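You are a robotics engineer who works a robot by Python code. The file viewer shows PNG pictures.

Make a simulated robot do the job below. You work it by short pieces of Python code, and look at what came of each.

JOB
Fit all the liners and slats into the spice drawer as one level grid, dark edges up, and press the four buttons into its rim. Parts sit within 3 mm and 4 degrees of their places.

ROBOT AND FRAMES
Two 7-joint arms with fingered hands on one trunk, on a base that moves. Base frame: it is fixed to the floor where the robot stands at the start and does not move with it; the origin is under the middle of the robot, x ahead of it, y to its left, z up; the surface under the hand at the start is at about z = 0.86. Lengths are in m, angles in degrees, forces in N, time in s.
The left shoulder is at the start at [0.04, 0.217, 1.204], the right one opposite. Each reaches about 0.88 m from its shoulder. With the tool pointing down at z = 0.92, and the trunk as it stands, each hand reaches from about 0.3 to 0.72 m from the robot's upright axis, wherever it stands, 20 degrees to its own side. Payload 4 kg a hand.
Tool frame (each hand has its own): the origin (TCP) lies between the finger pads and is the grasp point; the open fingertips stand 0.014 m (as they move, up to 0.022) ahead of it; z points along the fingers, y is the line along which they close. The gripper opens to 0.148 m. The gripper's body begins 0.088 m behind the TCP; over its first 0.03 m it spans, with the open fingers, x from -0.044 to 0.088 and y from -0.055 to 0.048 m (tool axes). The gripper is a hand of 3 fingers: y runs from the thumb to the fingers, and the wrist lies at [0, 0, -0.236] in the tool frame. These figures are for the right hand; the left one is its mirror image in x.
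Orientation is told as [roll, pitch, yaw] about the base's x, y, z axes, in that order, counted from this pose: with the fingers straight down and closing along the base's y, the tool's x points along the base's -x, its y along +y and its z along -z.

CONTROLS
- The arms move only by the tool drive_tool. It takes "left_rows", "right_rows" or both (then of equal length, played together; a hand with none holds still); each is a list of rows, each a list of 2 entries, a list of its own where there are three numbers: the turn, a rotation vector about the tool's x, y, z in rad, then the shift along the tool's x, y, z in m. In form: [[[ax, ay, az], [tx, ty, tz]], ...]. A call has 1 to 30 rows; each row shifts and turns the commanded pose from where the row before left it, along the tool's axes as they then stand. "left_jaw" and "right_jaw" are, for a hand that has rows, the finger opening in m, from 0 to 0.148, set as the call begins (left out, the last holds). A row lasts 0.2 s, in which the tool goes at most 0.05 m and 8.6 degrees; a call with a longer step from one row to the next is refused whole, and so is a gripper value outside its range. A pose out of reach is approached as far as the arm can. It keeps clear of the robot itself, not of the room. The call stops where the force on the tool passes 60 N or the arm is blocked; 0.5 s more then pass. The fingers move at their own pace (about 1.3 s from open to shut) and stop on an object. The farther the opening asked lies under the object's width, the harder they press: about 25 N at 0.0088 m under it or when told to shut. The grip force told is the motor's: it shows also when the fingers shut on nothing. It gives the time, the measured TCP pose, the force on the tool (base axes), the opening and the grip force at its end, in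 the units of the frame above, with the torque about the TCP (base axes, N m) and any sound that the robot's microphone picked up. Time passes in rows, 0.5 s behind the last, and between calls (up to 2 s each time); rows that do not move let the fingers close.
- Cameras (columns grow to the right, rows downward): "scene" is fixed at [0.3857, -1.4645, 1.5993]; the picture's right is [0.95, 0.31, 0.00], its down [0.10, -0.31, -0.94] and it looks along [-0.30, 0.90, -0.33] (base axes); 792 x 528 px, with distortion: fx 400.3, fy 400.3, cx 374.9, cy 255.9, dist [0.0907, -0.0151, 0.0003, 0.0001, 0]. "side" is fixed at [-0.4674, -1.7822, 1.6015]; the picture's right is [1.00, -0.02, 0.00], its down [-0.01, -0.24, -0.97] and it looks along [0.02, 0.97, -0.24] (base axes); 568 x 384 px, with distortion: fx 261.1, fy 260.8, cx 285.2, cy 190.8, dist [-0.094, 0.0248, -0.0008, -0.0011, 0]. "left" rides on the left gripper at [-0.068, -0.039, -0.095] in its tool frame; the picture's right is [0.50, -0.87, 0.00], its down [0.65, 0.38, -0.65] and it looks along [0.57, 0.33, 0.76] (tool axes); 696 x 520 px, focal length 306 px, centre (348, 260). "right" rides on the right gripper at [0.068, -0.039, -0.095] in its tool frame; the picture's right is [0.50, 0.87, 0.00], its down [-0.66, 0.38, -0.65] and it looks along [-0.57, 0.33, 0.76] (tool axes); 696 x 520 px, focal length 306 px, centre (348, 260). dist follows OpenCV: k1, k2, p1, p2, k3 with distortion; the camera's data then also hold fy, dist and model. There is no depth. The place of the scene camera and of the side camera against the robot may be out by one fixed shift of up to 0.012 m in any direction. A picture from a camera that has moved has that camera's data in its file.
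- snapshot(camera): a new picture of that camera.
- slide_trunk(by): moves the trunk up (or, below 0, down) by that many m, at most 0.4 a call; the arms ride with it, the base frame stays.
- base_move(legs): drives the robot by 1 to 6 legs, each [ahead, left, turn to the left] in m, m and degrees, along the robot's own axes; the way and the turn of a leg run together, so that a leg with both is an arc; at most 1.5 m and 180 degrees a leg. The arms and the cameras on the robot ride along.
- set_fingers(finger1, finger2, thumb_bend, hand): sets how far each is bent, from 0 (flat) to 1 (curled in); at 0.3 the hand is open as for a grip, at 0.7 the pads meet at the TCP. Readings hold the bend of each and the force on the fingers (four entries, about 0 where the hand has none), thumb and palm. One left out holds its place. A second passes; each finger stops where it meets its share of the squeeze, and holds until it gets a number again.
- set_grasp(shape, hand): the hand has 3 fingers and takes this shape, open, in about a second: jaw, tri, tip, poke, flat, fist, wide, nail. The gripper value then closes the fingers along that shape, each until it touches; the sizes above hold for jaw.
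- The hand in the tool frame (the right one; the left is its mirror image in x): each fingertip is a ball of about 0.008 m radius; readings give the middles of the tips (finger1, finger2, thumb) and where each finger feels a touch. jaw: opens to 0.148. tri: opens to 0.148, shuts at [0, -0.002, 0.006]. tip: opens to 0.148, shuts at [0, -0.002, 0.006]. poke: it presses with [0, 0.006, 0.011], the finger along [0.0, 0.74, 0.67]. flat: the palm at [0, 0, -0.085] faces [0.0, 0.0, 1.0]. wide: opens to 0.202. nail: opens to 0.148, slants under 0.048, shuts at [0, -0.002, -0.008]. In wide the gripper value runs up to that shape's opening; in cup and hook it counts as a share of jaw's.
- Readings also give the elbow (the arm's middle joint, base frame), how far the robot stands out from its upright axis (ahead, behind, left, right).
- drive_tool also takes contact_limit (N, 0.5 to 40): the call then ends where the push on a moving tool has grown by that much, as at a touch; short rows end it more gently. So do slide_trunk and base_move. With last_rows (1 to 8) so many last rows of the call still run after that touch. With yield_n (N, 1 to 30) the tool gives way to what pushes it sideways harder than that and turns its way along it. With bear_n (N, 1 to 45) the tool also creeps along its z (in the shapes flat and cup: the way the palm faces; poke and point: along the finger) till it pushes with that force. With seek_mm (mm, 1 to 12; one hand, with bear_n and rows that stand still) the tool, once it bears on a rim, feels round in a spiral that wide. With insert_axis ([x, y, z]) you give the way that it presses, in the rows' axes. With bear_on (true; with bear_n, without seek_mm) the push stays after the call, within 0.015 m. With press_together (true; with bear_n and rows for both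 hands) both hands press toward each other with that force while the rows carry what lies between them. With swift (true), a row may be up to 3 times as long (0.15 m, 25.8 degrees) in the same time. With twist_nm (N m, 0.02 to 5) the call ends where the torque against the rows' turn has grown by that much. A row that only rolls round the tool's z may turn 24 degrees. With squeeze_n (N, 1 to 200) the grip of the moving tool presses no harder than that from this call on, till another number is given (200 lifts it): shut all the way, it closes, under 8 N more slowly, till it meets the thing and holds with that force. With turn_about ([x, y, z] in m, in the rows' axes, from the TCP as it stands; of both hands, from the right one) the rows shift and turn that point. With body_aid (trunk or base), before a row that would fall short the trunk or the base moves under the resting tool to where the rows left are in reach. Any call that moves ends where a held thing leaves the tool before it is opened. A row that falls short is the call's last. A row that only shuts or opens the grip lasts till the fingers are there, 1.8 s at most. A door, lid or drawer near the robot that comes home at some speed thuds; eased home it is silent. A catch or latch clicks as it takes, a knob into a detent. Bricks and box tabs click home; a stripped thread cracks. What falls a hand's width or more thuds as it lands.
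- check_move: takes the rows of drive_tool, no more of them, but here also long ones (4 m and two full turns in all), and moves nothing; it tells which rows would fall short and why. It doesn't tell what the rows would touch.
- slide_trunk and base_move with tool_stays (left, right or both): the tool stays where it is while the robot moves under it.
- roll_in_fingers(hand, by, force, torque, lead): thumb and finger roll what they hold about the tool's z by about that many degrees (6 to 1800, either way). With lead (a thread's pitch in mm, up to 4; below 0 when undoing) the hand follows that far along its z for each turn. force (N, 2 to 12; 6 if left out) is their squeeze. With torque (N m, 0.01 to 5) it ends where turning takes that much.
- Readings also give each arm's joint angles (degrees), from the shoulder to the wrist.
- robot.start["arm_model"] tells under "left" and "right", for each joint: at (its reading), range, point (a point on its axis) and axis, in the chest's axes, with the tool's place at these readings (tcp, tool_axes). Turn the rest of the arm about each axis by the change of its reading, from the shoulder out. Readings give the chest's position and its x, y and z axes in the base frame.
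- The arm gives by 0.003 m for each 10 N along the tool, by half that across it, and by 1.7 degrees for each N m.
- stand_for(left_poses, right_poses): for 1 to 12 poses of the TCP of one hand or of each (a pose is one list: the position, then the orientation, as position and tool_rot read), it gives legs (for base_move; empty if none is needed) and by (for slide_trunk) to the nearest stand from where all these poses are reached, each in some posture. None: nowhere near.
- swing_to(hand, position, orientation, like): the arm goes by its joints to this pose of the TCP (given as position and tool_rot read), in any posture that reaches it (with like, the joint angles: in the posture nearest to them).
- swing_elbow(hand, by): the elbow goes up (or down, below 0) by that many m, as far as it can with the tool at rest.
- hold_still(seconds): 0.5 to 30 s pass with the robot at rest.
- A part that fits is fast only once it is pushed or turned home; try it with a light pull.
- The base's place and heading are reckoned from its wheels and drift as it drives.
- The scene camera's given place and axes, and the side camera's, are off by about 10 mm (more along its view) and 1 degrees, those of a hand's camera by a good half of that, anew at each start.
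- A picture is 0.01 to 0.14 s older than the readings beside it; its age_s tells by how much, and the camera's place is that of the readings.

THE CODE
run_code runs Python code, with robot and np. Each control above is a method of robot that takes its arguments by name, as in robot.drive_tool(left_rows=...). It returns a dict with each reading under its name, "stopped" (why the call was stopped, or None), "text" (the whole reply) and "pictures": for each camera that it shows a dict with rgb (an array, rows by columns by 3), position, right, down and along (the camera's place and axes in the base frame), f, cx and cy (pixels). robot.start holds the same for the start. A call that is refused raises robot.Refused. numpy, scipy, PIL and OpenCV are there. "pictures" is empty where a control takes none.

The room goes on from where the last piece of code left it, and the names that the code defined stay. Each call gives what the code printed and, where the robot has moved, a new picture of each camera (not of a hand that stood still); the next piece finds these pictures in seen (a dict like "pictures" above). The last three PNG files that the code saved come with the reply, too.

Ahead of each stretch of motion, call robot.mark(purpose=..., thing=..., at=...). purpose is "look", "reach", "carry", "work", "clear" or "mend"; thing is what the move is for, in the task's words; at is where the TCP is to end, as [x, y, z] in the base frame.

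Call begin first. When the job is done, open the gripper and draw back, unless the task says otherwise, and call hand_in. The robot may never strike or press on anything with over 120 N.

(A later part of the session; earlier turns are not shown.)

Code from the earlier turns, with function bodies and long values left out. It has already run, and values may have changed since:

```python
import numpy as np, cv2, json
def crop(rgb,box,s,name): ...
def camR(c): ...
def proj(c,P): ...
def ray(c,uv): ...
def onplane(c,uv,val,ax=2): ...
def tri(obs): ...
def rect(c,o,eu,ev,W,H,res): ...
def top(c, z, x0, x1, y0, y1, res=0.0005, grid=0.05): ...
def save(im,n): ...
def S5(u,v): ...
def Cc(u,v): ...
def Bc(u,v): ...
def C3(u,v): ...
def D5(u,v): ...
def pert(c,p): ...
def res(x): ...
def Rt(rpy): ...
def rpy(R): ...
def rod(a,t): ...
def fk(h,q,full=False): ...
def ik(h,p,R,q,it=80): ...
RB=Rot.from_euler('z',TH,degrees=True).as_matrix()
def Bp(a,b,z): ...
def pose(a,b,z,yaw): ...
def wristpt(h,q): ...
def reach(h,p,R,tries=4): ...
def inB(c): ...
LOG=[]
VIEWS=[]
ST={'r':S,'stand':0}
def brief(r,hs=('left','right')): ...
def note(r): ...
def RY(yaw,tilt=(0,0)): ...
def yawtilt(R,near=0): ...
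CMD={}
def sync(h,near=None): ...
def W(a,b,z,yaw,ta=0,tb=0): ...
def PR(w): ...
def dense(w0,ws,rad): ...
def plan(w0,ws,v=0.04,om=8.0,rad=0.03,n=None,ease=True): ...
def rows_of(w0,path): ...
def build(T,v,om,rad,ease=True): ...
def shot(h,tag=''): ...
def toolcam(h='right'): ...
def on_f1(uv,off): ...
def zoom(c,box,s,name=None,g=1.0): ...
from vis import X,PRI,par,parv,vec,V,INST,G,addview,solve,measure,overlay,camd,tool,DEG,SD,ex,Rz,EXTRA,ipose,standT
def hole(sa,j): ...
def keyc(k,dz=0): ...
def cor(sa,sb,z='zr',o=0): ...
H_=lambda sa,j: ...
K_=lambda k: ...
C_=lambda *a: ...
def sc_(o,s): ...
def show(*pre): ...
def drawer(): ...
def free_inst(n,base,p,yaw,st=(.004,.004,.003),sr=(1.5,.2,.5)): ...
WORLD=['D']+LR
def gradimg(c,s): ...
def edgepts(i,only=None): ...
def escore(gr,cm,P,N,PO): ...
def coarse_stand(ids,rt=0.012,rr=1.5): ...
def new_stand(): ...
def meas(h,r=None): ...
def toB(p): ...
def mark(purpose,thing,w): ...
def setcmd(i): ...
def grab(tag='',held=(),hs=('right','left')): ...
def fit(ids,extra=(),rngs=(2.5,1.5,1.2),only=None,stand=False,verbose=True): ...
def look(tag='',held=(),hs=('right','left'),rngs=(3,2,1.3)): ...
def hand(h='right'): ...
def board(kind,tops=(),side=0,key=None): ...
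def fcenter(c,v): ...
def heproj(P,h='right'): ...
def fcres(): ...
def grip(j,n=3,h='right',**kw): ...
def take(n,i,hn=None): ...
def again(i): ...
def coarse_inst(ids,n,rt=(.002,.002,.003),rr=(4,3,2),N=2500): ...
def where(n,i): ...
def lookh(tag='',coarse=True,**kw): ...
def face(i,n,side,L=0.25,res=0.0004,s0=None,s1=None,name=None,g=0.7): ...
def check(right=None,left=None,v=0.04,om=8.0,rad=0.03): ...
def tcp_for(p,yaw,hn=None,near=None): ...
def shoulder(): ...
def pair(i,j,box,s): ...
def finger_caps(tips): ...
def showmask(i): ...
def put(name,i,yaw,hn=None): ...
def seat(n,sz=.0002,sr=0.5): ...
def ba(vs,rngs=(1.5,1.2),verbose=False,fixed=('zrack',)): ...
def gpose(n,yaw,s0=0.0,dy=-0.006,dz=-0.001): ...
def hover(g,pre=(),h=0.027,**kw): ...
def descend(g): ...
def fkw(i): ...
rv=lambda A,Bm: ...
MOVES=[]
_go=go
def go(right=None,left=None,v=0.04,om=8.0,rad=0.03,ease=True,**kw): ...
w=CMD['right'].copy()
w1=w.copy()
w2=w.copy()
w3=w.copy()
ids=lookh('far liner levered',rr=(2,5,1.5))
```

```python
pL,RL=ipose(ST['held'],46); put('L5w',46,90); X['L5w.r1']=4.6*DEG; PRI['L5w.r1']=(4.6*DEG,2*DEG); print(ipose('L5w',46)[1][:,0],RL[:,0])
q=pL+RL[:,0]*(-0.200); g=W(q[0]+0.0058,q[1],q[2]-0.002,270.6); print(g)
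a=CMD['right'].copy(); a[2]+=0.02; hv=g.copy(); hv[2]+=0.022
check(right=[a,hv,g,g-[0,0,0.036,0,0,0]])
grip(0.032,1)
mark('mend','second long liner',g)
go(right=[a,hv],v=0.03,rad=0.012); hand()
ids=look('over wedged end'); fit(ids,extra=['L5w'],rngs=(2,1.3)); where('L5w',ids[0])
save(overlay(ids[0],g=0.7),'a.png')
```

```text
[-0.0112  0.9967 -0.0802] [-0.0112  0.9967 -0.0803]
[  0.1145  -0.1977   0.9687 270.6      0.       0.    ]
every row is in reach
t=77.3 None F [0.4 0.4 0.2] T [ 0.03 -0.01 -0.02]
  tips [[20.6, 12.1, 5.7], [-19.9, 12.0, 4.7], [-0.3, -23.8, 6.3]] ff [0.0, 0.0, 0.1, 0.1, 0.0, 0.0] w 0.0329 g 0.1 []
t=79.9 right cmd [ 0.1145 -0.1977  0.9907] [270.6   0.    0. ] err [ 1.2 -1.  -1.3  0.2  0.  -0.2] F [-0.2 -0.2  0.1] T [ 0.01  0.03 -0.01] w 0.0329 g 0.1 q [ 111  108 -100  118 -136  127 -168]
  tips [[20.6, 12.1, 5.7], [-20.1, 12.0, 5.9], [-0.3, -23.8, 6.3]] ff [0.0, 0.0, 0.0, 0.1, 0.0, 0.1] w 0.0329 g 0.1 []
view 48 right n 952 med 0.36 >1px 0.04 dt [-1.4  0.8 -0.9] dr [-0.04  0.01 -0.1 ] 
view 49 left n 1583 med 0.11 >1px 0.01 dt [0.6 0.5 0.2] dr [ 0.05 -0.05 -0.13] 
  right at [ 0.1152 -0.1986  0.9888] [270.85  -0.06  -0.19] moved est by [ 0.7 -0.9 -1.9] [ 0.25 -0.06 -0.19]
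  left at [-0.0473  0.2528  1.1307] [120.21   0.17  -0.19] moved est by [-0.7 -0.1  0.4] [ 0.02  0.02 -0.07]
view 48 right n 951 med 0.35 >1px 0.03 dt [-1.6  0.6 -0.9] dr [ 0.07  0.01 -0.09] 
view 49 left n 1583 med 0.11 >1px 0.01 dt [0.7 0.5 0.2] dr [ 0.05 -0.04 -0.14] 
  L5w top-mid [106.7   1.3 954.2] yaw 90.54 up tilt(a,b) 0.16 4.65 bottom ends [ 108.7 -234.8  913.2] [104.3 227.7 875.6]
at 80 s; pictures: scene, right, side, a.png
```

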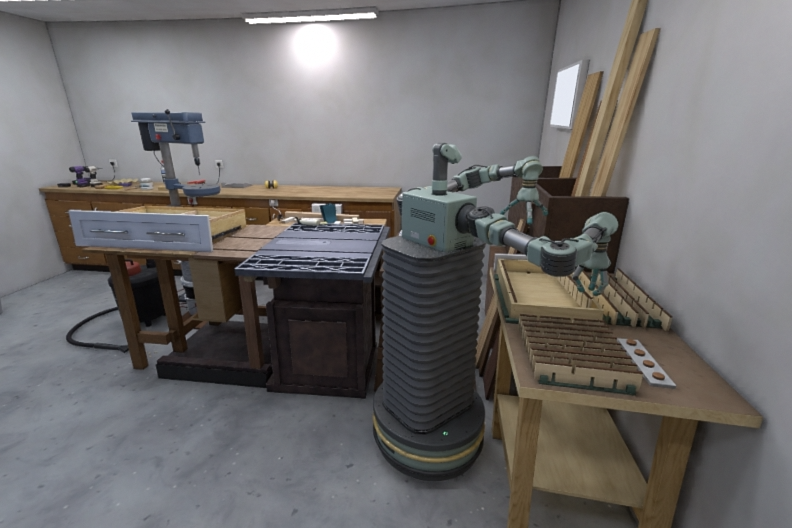

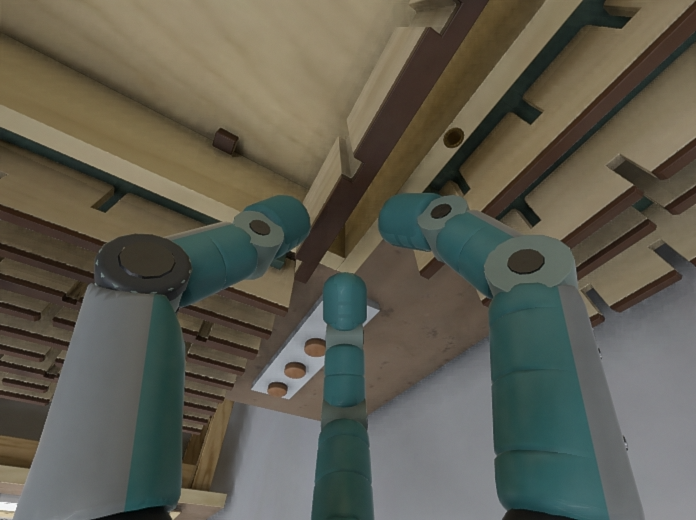

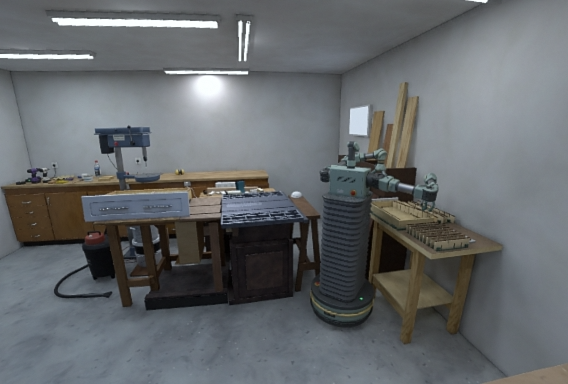

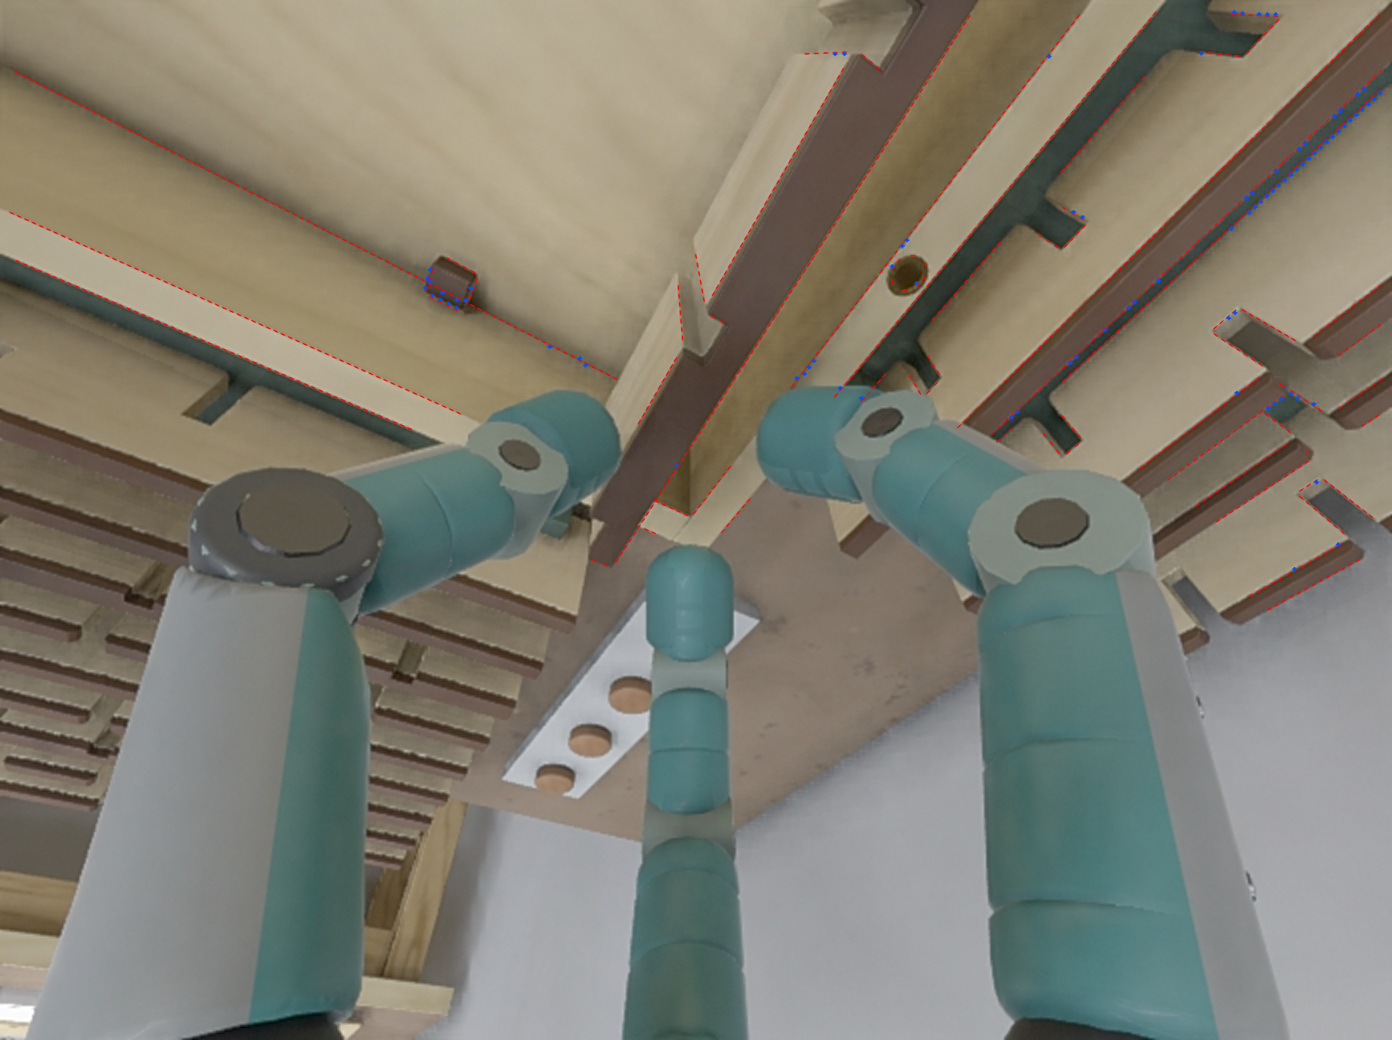

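```python
pL,RL=ipose('L5w',48); q=pL+RL[:,0]*(-0.198); g=W(q[0]+0.0058,q[1],q[2]-0.003,270.6); print(g)
go(right=g,v=0.006,contact_limit=6); grip(0.0,3)
w=CMD['right'].copy(); w[1]-=0.001; w[2]=0.9322
go(right=w,v=0.003,contact_limit=35,still=2); hand()
WORLD.remove('L5w'); free_inst('L5a','L5',[0.1066,0,0.9355],90,sr=(2,3,1)); X['L5a.r2']=0.55*DEG; WORLD.append('L5a')
ids=grab('pressed'); fit(ids,only=[n for n in WORLD if n!='L5a']); setcmd(ids[0])
save(overlay(ids[0],g=0.7),'a.png'); save(overlay(ids[1],(330,60,696,420),3),'b.png')
```

```text
[  0.1143  -0.196    0.9672 270.6      0.       0.    ]
t=81.5 right cmd [ 0.1143 -0.196   0.9672] [270.6   0.    0. ] err [-0.6 -0.4 -0.3 -0.2  0.  -0.1] F [-0.1  0.9 -0.6] T [-0.   -0.02  0.  ] w 0.0329 g 0.1 q [ 106  108 -102  118 -132  117 -162]
t=83.4 None F [ 1.5 -0.1  0.4] T [-0.02 -0.03 -0.06]
  tips [[6.3, 5.9, 3.5], [-2.5, 5.6, 4.3], [0.0, -16.2, 5.6]] ff [0.1, 24.0, 0.0, 0.0, 21.6, 0.1] w 0.015 g 24.6 [('right_touch', [None, [-0.0015, 0.0036, 0.0035], [-0.0003, -0.0106, 0.0055]])]
t=86.8 right cmd [ 0.1143 -0.197   0.9322] [270.6   0.    0. ] err [-0.7  1.8  8.6 -0.3  0.4 -0.2] F [-2.3  0.6 24.2] T [ 0.01  0.14 -0.06] w 0.0159 g 25.0 q [ 106  108 -108  117 -130  109 -158]
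  tips [[7.5, 6.2, 2.2], [-2.2, 6.6, 3.4], [0.0, -15.3, 3.8]] ff [0.0, 0.1, 0.0, 0.0, 30.5, 0.0] w 0.0159 g 25.0 [('right_touch', [None, None, [0.0006, -0.011, 0.0028]])]
view 50 right n 592 med 0.37 >1px 0.06 dt [ 0.2  0.5 -0.2] dr [ 0.04 -0.07 -0.01] 
view 51 left n 1374 med 0.10 >1px 0.01 dt [ 0.8  0.8 -1. ] dr [ 0.   -0.03 -0.05] 
  right at [ 0.1137 -0.1958  0.9409] [270.33   0.33  -0.25] moved est by [ 0.1 -0.6  0.1] [ 0.02 -0.11 -0.06]
at 87 s; pictures: scene, right, side, a.png, b.png
```

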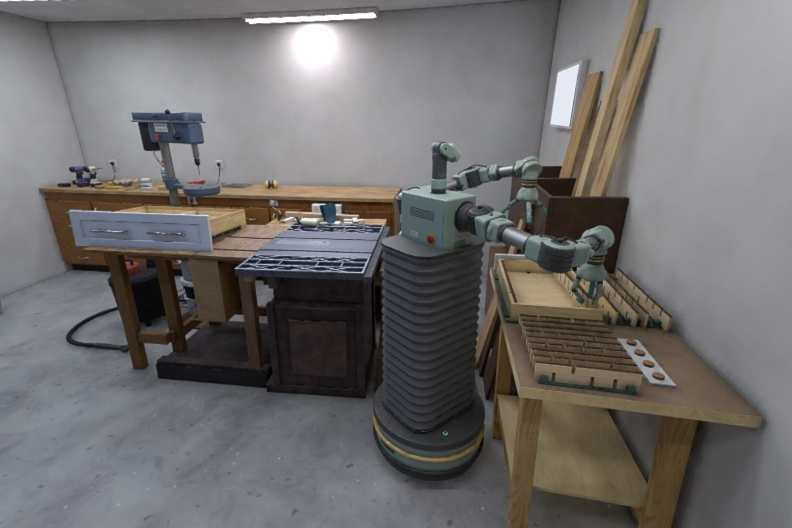

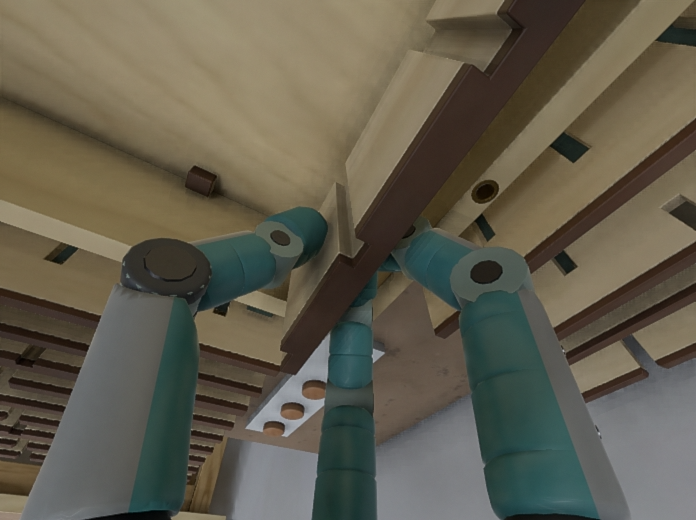

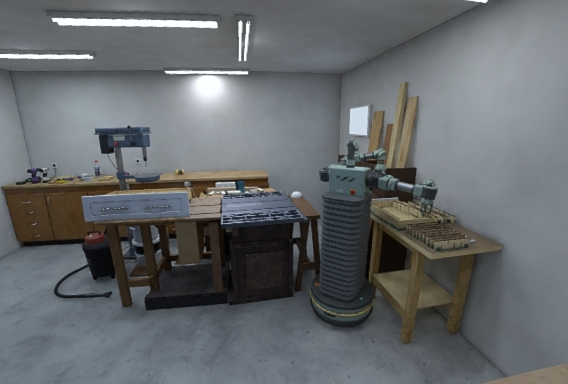

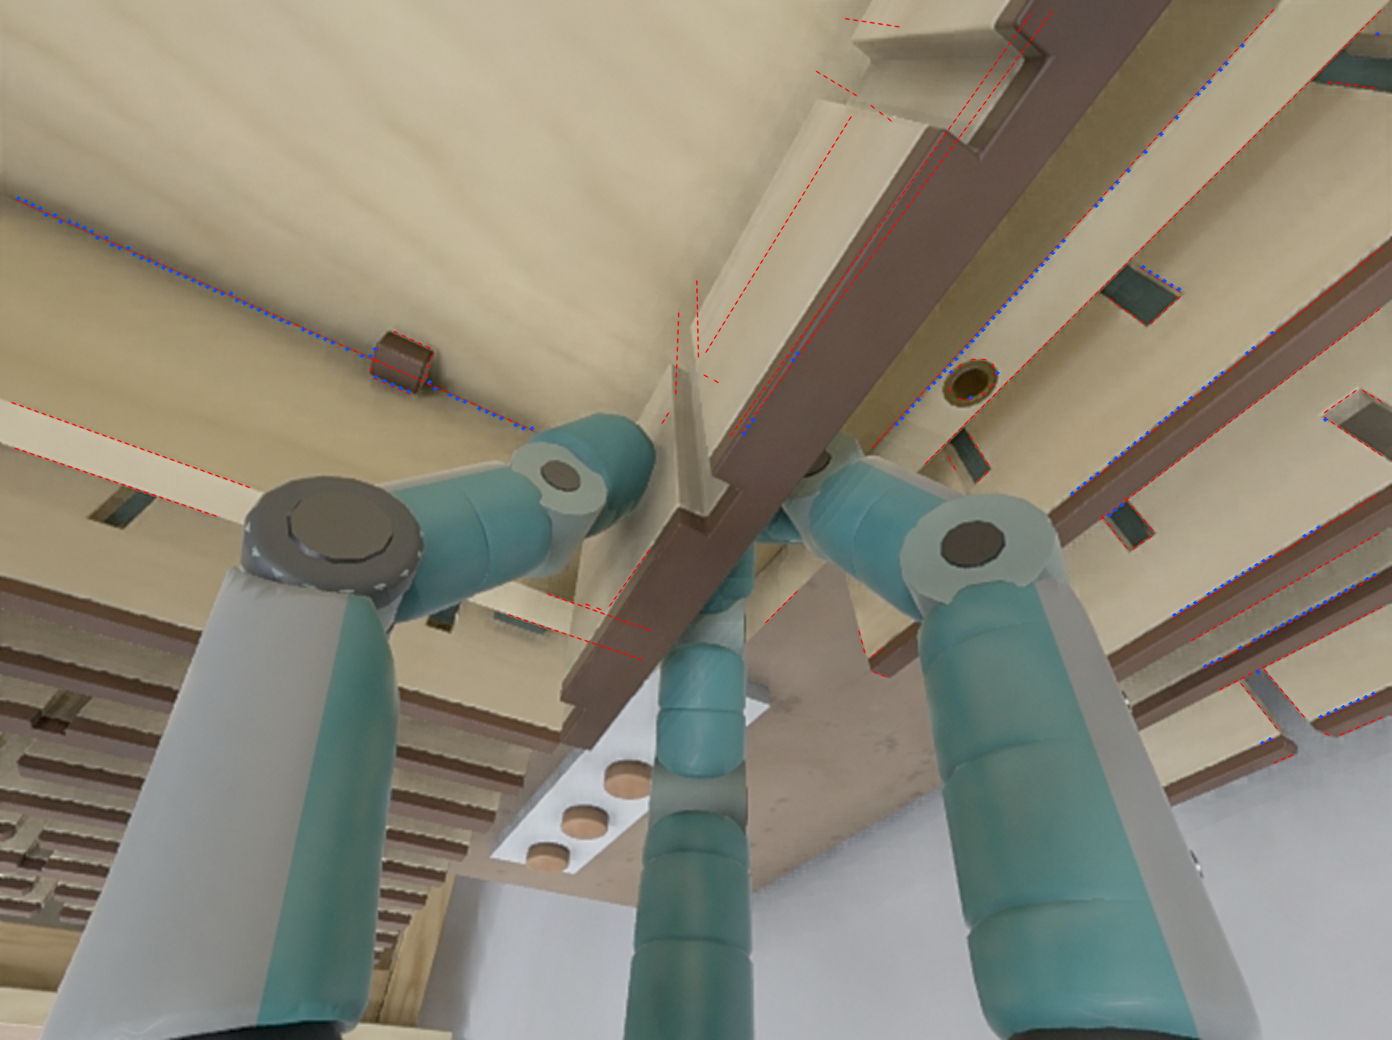

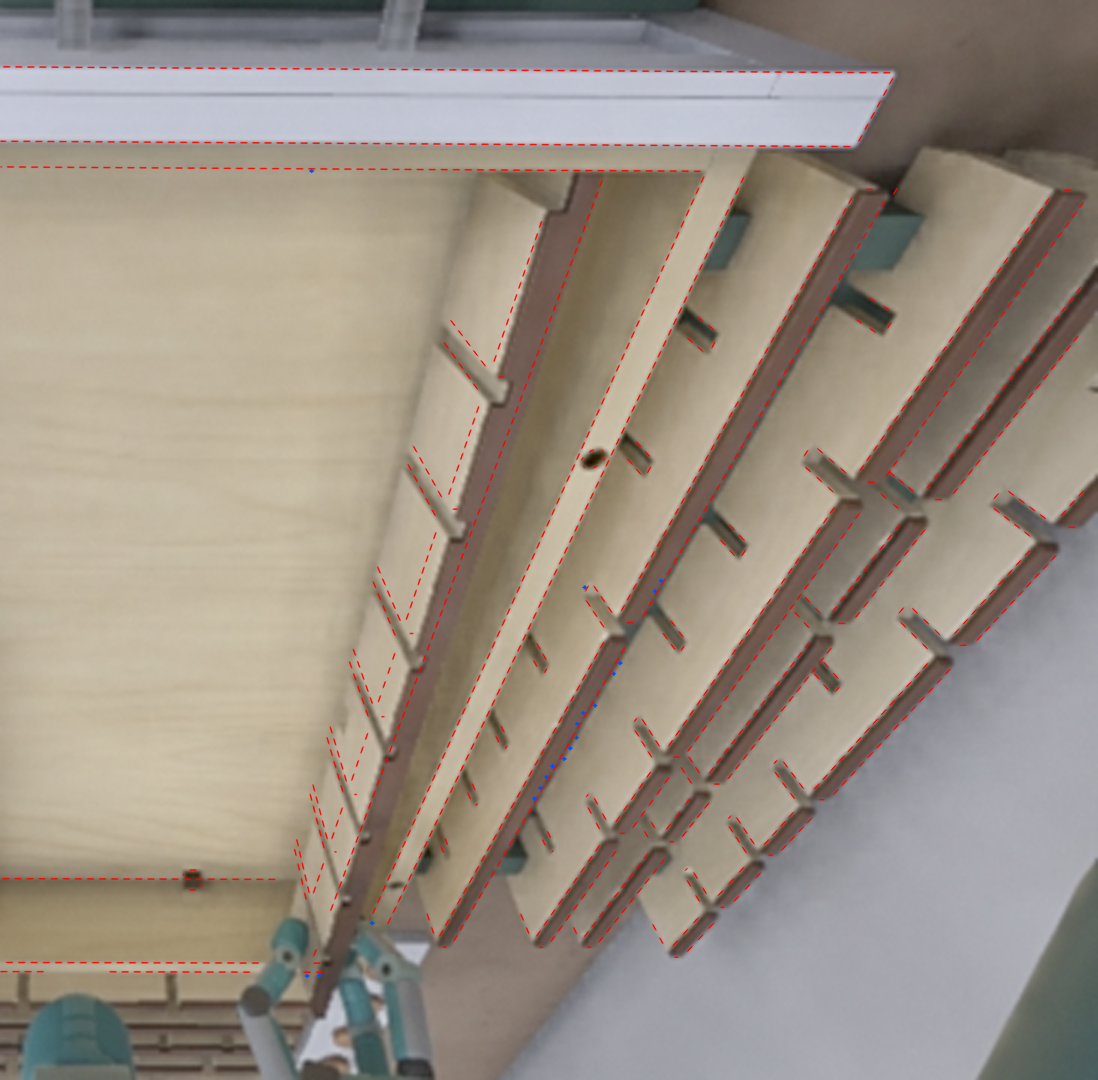

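```python
WORLD.remove('L5a'); WORLD.append('L5w')
CMD['right'][2]=0.9325; w=CMD['right'].copy(); w[2]=0.9409
go(right=w,v=0.005)
grip(0.032,1)
pL,RL=ipose('L5w',48)
def gpose2(p,Rb,yaw,s0,dy,dz):
    Rw=Rb@Rz(-np.arctan2(Rb[1,0],Rb[0,0])+np.round(np.arctan2(Rb[1,0],Rb[0,0])/(np.pi/2))*np.pi/2*0)  # unused
    base=np.round(np.degrees(np.arctan2(Rb[1,0],Rb[0,0]))/90)*90
    R=Rb@Rz(-base*DEG)@RY(yaw); q=p+Rb[:,0]*s0+Rb[:,2]*dz-R[:,1]*dy; y,t=yawtilt(R,yaw); return np.r_[q,y,t]
g=gpose2(pL,RL,270,0.002,-0.003,-0.003); print(g)
a=CMD['right'].copy(); a[2]=0.992; hv=g.copy(); hv[2]+=0.026; hv[1]+=0.002
mark('mend','second long liner',g)
go(right=[a,hv],v=0.03,rad=0.012); hand()
ids=look('over middle again'); fit(ids,extra=['L5w'],rngs=(2.5,1.5,1.2)); where('L5w',ids[0]); setcmd(ids[0])
r=note(robot.set_fingers(finger1=0.58,finger2=0.58,thumb_bend=0.655,hand='right')); hand(); print(r['right_bend'],r['right_shape'],r['stopped'])
```

```text
t=87.8 right cmd [ 0.1137 -0.1958  0.9409] [270.33   0.33  -0.25] err [ 0.5  0.8  0.7  0.1 -0.1  0.3] F [-1.9  3.   5.2] T [ 0.    0.09 -0.07] w 0.0154 g 24.9 q [ 106  108 -107  118 -130  110 -158]
t=90.2 None F [ 0.1  0.1 -0.6] T [-0.03  0.01 -0.02]
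  tips [[21.0, 12.2, 6.2], [-20.7, 12.3, 5.8], [-0.5, -23.6, 5.8]] ff [0.1, 0.0, 0.1, 0.0, 0.0, 0.0] w 0.0326 g 0.1 []
[  0.1096   0.0031   0.951  270.5355  -4.6534   0.1559]
t=93.0 right cmd [0.1096 0.0051 0.977 ] [270.54  -4.65   0.16] err [-0.5 -1.5 -2.2  0.2 -0.4 -0. ] F [-1.   0.3 -0.7] T [-0.02  0.02 -0.03] w 0.0326 g 0.0 q [  97   74  -99  116 -126  114 -130]
  tips [[21.0, 12.2, 6.2], [-20.7, 12.3, 5.8], [-0.5, -23.6, 5.8]] ff [0.0, 0.0, 0.0, 0.0, 0.0, 0.0] w 0.0326 g 0.0 []
view 52 right n 1067 med 0.21 >1px 0.01 dt [-0.7 -0.7  0. ] dr [-0.07 -0.03 -0.04] 
view 53 left n 1385 med 0.11 >1px 0.01 dt [ 0.3  1.2 -0.9] dr [ 0.09 -0.05  0.02] 
  right at [0.1098 0.0029 0.9752] [270.66  -5.15   0.08] moved est by [ 0.1 -2.2 -1.9] [ 0.12 -0.49 -0.08]
  left at [-0.0473  0.2527  1.1308] [120.2    0.18  -0.2 ] moved est by [-0.  -0.2  0.1] [-0.01  0.01 -0.  ]
view 52 right n 1060 med 0.17 >1px 0.00 dt [-0.7 -0.8  0.1] dr [-0.06 -0.03 -0.02] 
view 53 left n 1381 med 0.11 >1px 0.00 dt [ 0.3  1.2 -0.9] dr [ 0.09 -0.05  0.02] 
  L5w top-mid [106.4   1.6 955.1] yaw 90.67 up tilt(a,b) 0.19 4.59 bottom ends [ 108.9 -234.4  913.9] [103.5 228.1 876.7]
  right at [0.1097 0.0028 0.9752] [270.67  -5.14   0.08] moved est by [-0. -0.  0.] [0.01 0.01 0.  ]
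  tips [[28.1, 16.4, 6.4], [-27.8, 16.5, 5.6], [0.1, -17.0, 6.4]] ff [0.1, 0.0, 0.1, 0.0, 0.0, 0.0] w 0.0281 g 0.0 []
[0.57, 0.57, 0.65] fingers None
at 94 s; pictures: scene, right, side
```

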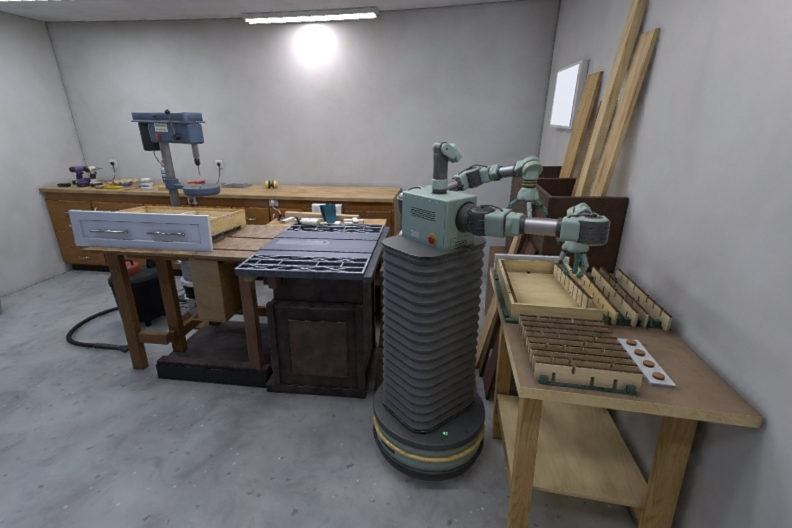

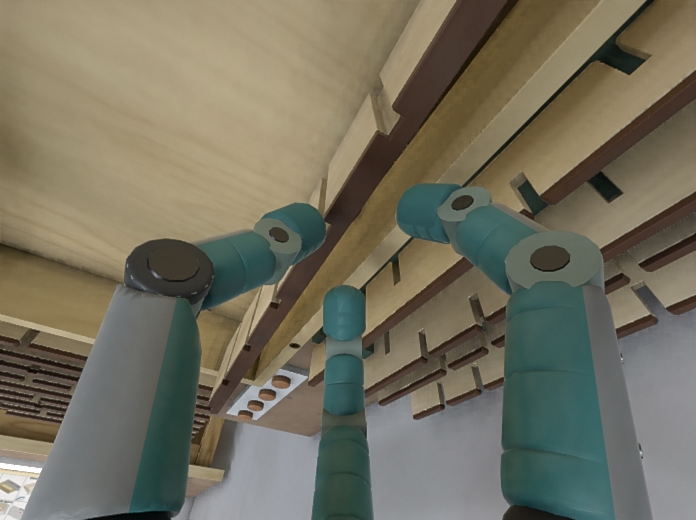

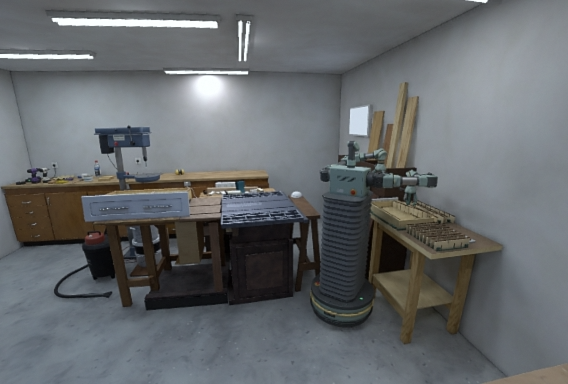

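```python
pL,RL=ipose('L5w',52)
g1=gpose2(pL,RL,270,0.002,0.0005,0.010); g2=gpose2(pL,RL,270,0.002,0.001,-0.004); g3=gpose2(pL,RL,270,0.002,0.0038,-0.004)
go(right=[g1,g2,g3],v=0.005,rad=0.002,contact_limit=8); hand()
r=note(robot.set_fingers(thumb_bend=0.85,hand='right')); hand(); print(r['right_bend'],r['stopped'],np.array(r['right_force'])@RB)
ids=grab('wide grip'); fit(ids,rngs=(3,2,1.3)); fit(ids,extra=['L5w'],rngs=(2,1.3),verbose=False); where('L5w',ids[0]); setcmd(ids[0])
save(overlay(ids[0],g=0.7),'a.png')
```

```text
t=96.1 right cmd [0.1026 0.0033 0.951 ] [270.66  -4.59   0.19] err [ 1.6 -0.9 -0.3  0.1  0.1  0.1] F [ 1.  -0.2  0.4] T [-0.01 -0.05 -0.04] w 0.0285 g 0.7 q [  94   74  -99  117 -126  109 -126]
  tips [[28.6, 18.0, 5.7], [-27.5, 16.5, 6.5], [0.1, -17.0, 6.4]] ff [0.6, 0.6, 0.0, 0.1, 0.0, 0.0] w 0.0285 g 0.7 [('right_touch', [[0.0274, 0.0092, 0.0059], [-0.0277, 0.0088, 0.0068], None])]
  tips [[28.9, 18.9, 6.2], [-27.7, 20.2, 5.9], [-0.1, -3.3, -0.3]] ff [7.8, 7.5, 0.0, 0.0, 23.4, 0.0] w 0.0214 g 19.7 [('right_touch', [[0.028, 0.0137, 0.0074], [-0.0276, 0.0137, 0.0057], [-0.0002, 0.0026, -0.0002]])]
[0.56, 0.56, 0.68] None [-7.9223  1.7907  0.7   ]
view 54 right n 943 med 0.21 >1px 0.01 dt [-0.2 -0.6 -0.9] dr [-0.01 -0.02 -0.06] 
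view 55 left n 1352 med 0.12 >1px 0.01 dt [-0.2  0.2  0.1] dr [ 0.02 -0.03 -0.03] 
  L5w top-mid [106.5   1.7 954.9] yaw 90.63 up tilt(a,b) 0.35 4.58 bottom ends [ 108.7 -234.4  913.6] [103.6 228.1 876.6]
  right at [0.099  0.0028 0.9491] [270.81  -4.77   0.41] moved est by [-3.6 -0.5 -1.9] [ 0.15 -0.18  0.23]
at 97 s; pictures: scene, right, side, a.png
```

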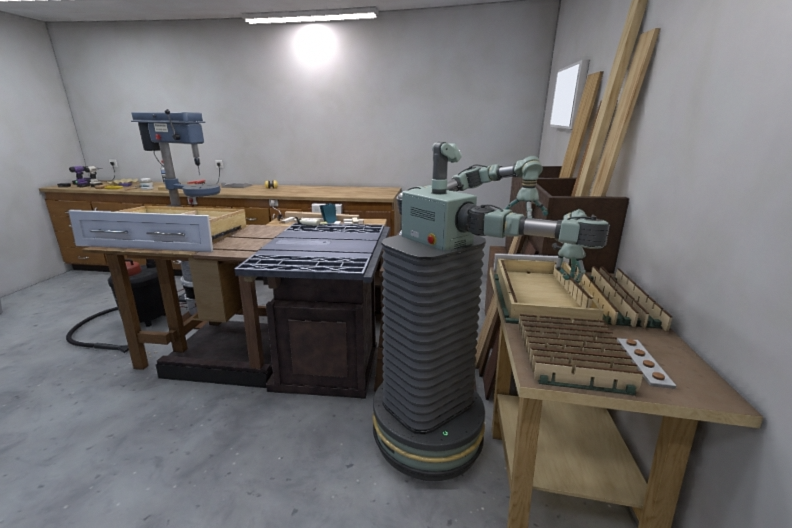

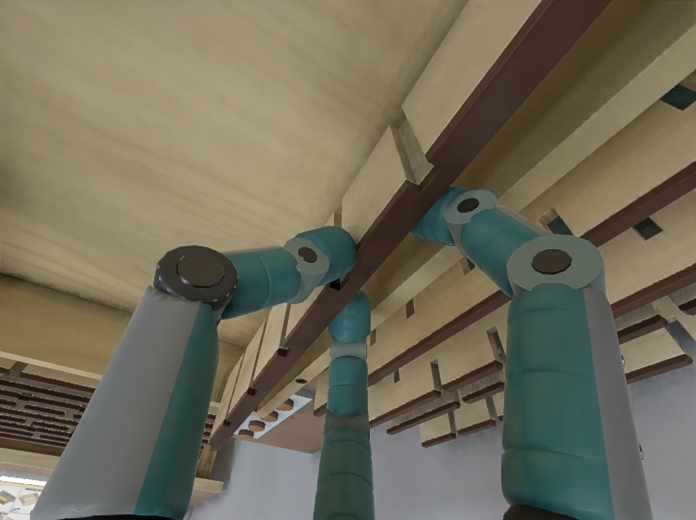

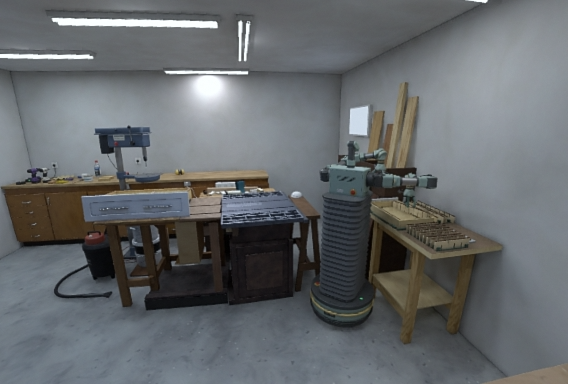

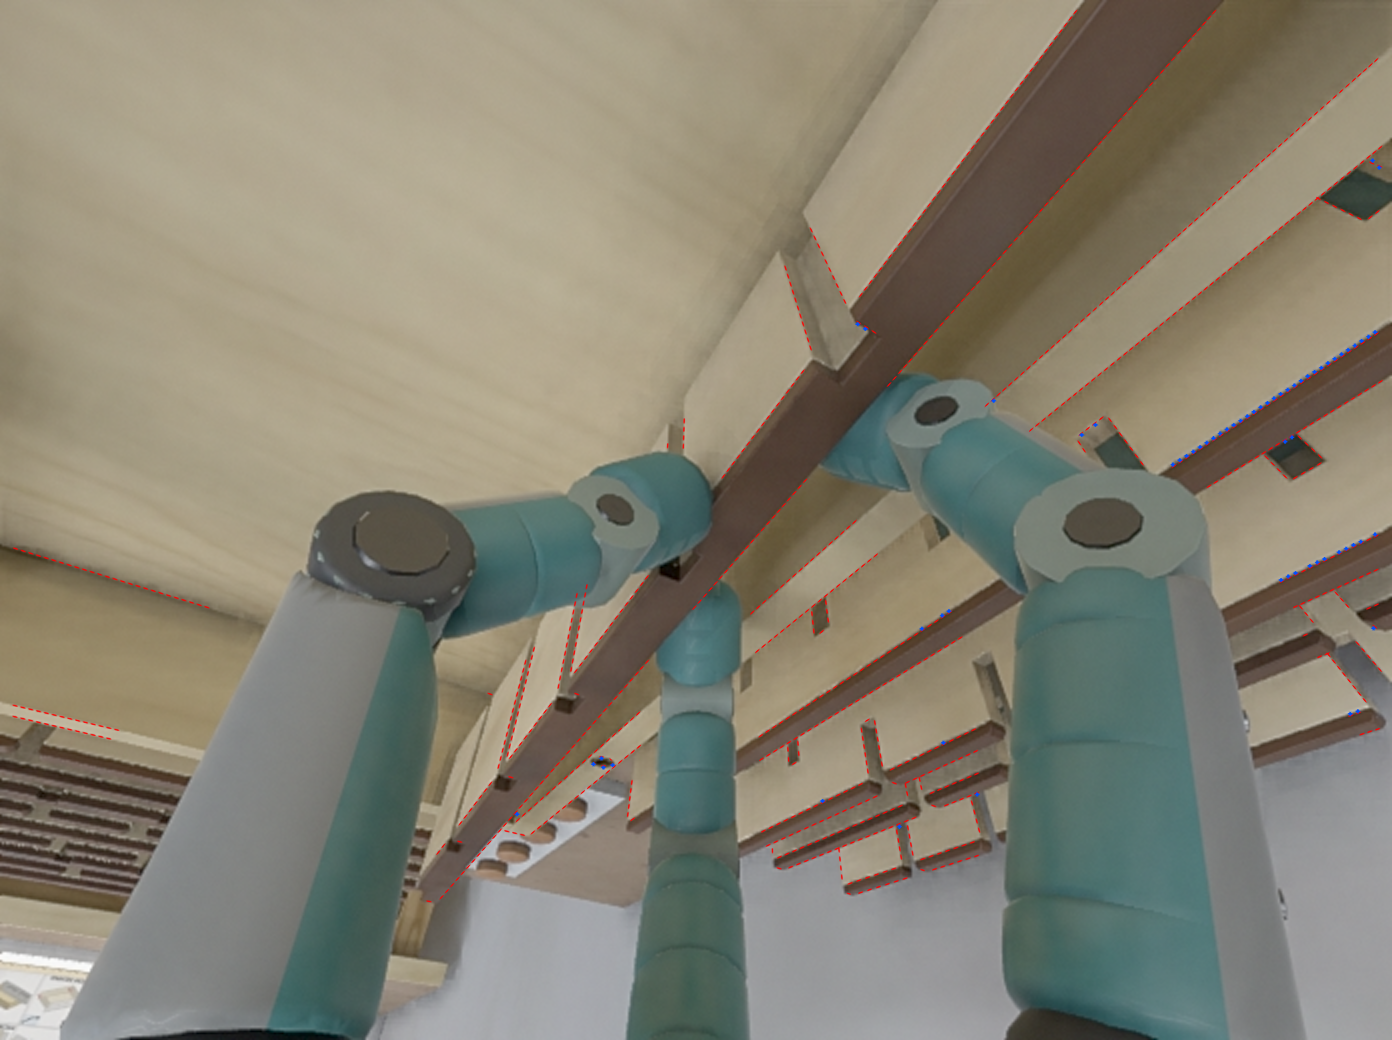

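```python
CMD['right']=g3.copy()
grip(0.034,1); print(ST['r']['right_shape'])
g=gpose2(pL,RL,270,0.002,-0.0056,-0.007)
go(right=g,v=0.005); grip(0.0,3)
ids=grab('regrip'); fit(ids,rngs=(3,2,1.3),verbose=False); setcmd(ids[0]); hn=take('L5w',ids[0]); show(hn+'.')
w=CMD['right'].copy(); w[2]+=0.012
go(right=w,v=0.003,still=1); hand()
ids=lookh('freeing',rt=(.002,.002,.005),rr=(3,2,2))
```

```text
t=97.9 None F [-3.2  0.6 -0.2] T [-0.01  0.04 -0.01]
  tips [[28.9, 18.9, 6.2], [-29.6, 19.4, 6.5], [1.1, -7.2, 2.0]] ff [0.0, 0.0, 0.0, 0.1, 2.9, 0.0] w 0.0334 g 0.1 [('right_touch', [None, None, [-0.0003, -0.0006, 0.001]])]
wide
t=99.3 right cmd [0.112  0.0031 0.948 ] [270.66  -4.59   0.19] err [-6.9 -0.1  0.6  0.2 -0.2  0.6] F [-15.1   0.5   4.2] T [-0.    0.04  0.05] w 0.0267 g 0.0 q [  93   74  -99  115 -126  108 -128]
t=100.6 None F [-1.   1.7  0.3] T [ 0.01 -0.02 -0.04]
  tips [[6.8, 6.9, 4.2], [-17.2, 9.9, 3.3], [0.4, -17.3, 4.6]] ff [4.8, 0.0, 0.1, 0.0, 7.0, 0.1] w 0.022 g 24.5 [('right_touch', [[0.0069, -0.0004, 0.0041], None, [0.0003, -0.0119, 0.0049]])]
  right at [0.1122 0.003  0.9484] [270.71  -4.57   0.18] moved est by [ 7.2 -0.  -0.2] [-0.16  0.2  -0.66]
L5wh56.t0=-1.72(0.00)  L5wh56.t1=-5.77(0.00)  L5wh56.t2=-6.33(0.00)  L5wh56.r0=0.00(0.00)  L5wh56.r1=0.00(0.00)  L5wh56.r2=0.00(0.00)
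t=102.6 right cmd [0.1122 0.003  0.9604] [270.71  -4.57   0.18] err [ 1.5  0.9 -4.9 -0.   0.   0.1] F [ -0.4  -0.5 -17.1] T [-0.01 -0.11 -0.06] w 0.0163 g 24.5 q [  94   74  -98  116 -126  110 -128]
  tips [[3.5, 6.1, 3.9], [-6.0, 5.2, 0.3], [0.6, -15.7, 5.0]] ff [25.8, 0.0, 0.1, 0.1, 23.4, 0.0] w 0.0163 g 24.5 [('right_touch', [[0.0014, 0.0032, 0.0042], None, [0.0002, -0.0103, 0.0049]])]
view 58 right n 571 med 0.38 >1px 0.05 dt [-0.8  0.2  0.3] dr [-0.   -0.04  0.02] 
view 59 left n 1228 med 0.16 >1px 0.01 dt [0.2 0.7 0.1] dr [ 0.01 -0.17  0.01] 
  right at [0.1126 0.0023 0.9554] [270.62  -4.64   0.16] moved est by [-1.1 -1.6 -0.1] [-0.08 -0.08 -0.09]
  left at [-0.0471  0.2527  1.1311] [120.22   0.21  -0.17] moved est by [ 0.2 -0.   0.4] [0.02 0.03 0.03]
  coarse L5h58 [ 0.6 -0.7 -7.5] [ 0.16 -0.2   0.1 ] score 0.69
view 58 right n 791 med 0.28 >1px 0.03 dt [-0.9  0.2  0.3] dr [-0.02 -0.05  0.01] 
view 59 left n 1360 med 0.16 >1px 0.00 dt [0.3 0.7 0.2] dr [ 0.01 -0.16  0.02] 
  right at [0.1125 0.0023 0.9554] [270.62  -4.66   0.15] moved est by [-0.1  0.  -0. ] [-0.   -0.01 -0.01]
L5h58.t0=-0.73(0.08)  L5h58.t1=-5.31(0.06)  L5h58.t2=0.62(0.18)  L5h58.r0=0.01(0.13)  L5h58.r1=-0.00(0.05)  L5h58.r2=0.12(0.02)
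  L5h58 top-mid [107.2   1.5 954.9] yaw 90.65 up tilt(a,b) 0.33 4.66 bottom ends [ 109.5 -234.6  913.9] [104.2 227.8 876.2]
  pts {'right': 217, 'left': 132}
at 103 s; pictures: scene, right, side
```

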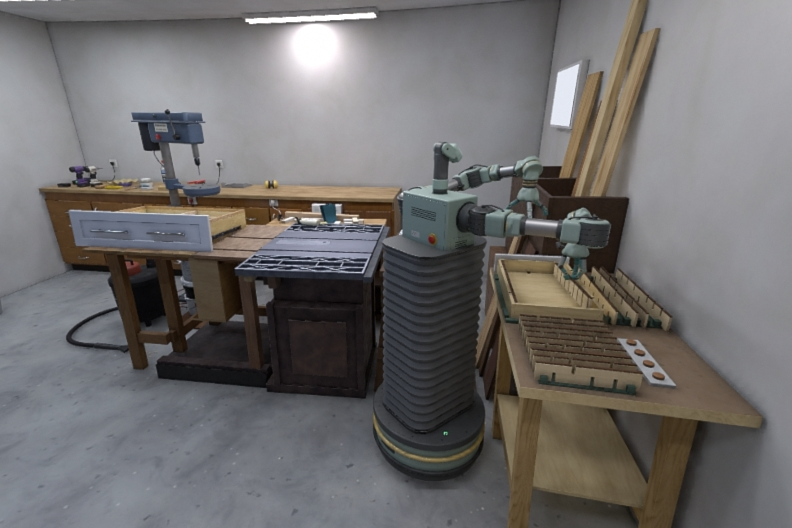

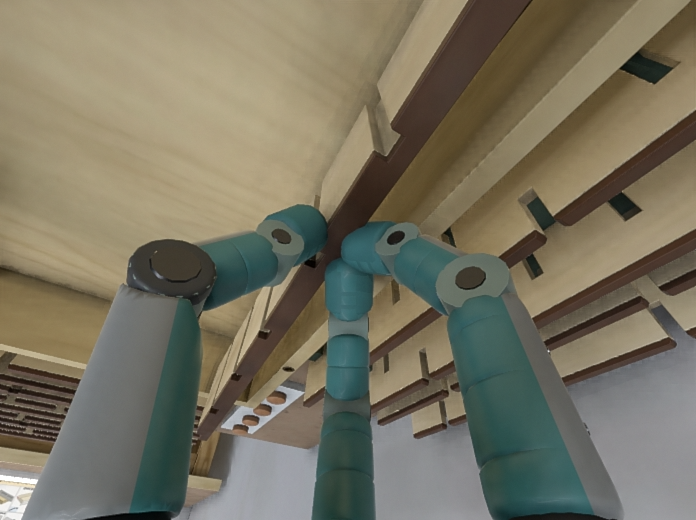

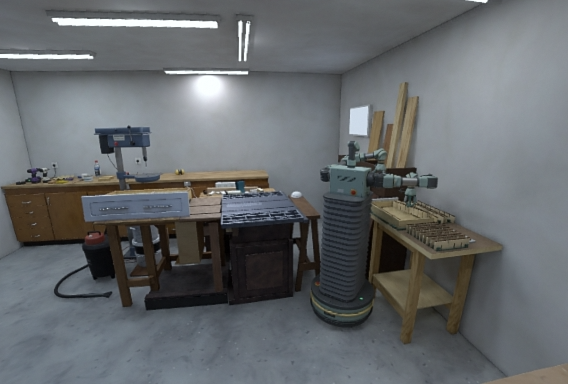

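```python
WORLD.append('L5w'); ST['held']=None
CMD['right'][2]+=0.005
grip(0.034,1)
a=CMD['right'].copy(); a[2]=0.985
hv=gpose2(pL,RL,270,-0.198,-0.0056,0.024); hv[4:]=0
mark('mend','second long liner',hv-[0,0,0.045,0,0,0])
go(right=[a,hv],v=0.03,rad=0.012); hand()
ids=look('over high end'); fit(ids,extra=['L5w'],rngs=(2.5,1.5,1.2),verbose=False); where('L5w',ids[0]); setcmd(ids[0]); print(ST['r']['right_elbow'])
zoom(V[ids[0]],(270,150,420,300),7,'a.png',0.7);
```

```text
t=105.2 None F [-0.6  0.5  0. ] T [-0.01 -0.02  0.  ]
  tips [[20.9, 12.4, 5.9], [-21.0, 12.4, 4.8], [-0.6, -25.5, 6.2]] ff [0.0, 0.0, 0.0, 0.0, 0.1, 0.0] w 0.0338 g 0.0 []
t=107.7 right cmd [ 0.1144 -0.1937  0.9949] [270.66   0.     0.  ] err [-1.   0.2 -2.3  0.1  0.4  0.2] F [ 0.7  1.8 -0.2] T [ 0.01 -0.01 -0.02] w 0.034 g 0.0 q [  98  107  -89  118 -130  121 -164]
  tips [[20.9, 12.4, 5.9], [-21.0, 14.0, 5.7], [-0.6, -25.5, 6.2]] ff [0.0, 0.1, 0.1, 0.0, 0.0, 0.0] w 0.034 g 0.0 []
view 60 right n 924 med 0.33 >1px 0.06 dt [-1.4  0.7  0.5] dr [-0.01 -0.12 -0.18] 
view 61 left n 1586 med 0.17 >1px 0.01 dt [-0.3  0.6 -0.6] dr [ 0.05 -0.21 -0.01] 
  right at [ 0.1125 -0.1935  0.9934] [270.66   0.51   0.08] moved est by [-1.9  0.2 -1.5] [-0.    0.51  0.08]
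  left at [-0.0485  0.2528  1.1312] [120.26   0.21  -0.28] moved est by [-1.4  0.1  0.1] [ 0.04 -0.   -0.11]
  L5w top-mid [107.1   1.4 954.5] yaw 90.59 up tilt(a,b) 0.36 4.61 bottom ends [ 109.  -234.7  913.4] [104.3 227.8 876.1]
  right at [ 0.1129 -0.1937  0.9931] [270.69   0.6    0.12] moved est by [ 0.4 -0.2 -0.3] [0.03 0.09 0.04]
[0.5105, -0.1877, 1.1878]
at 108 s; pictures: scene, right, side, a.png
```

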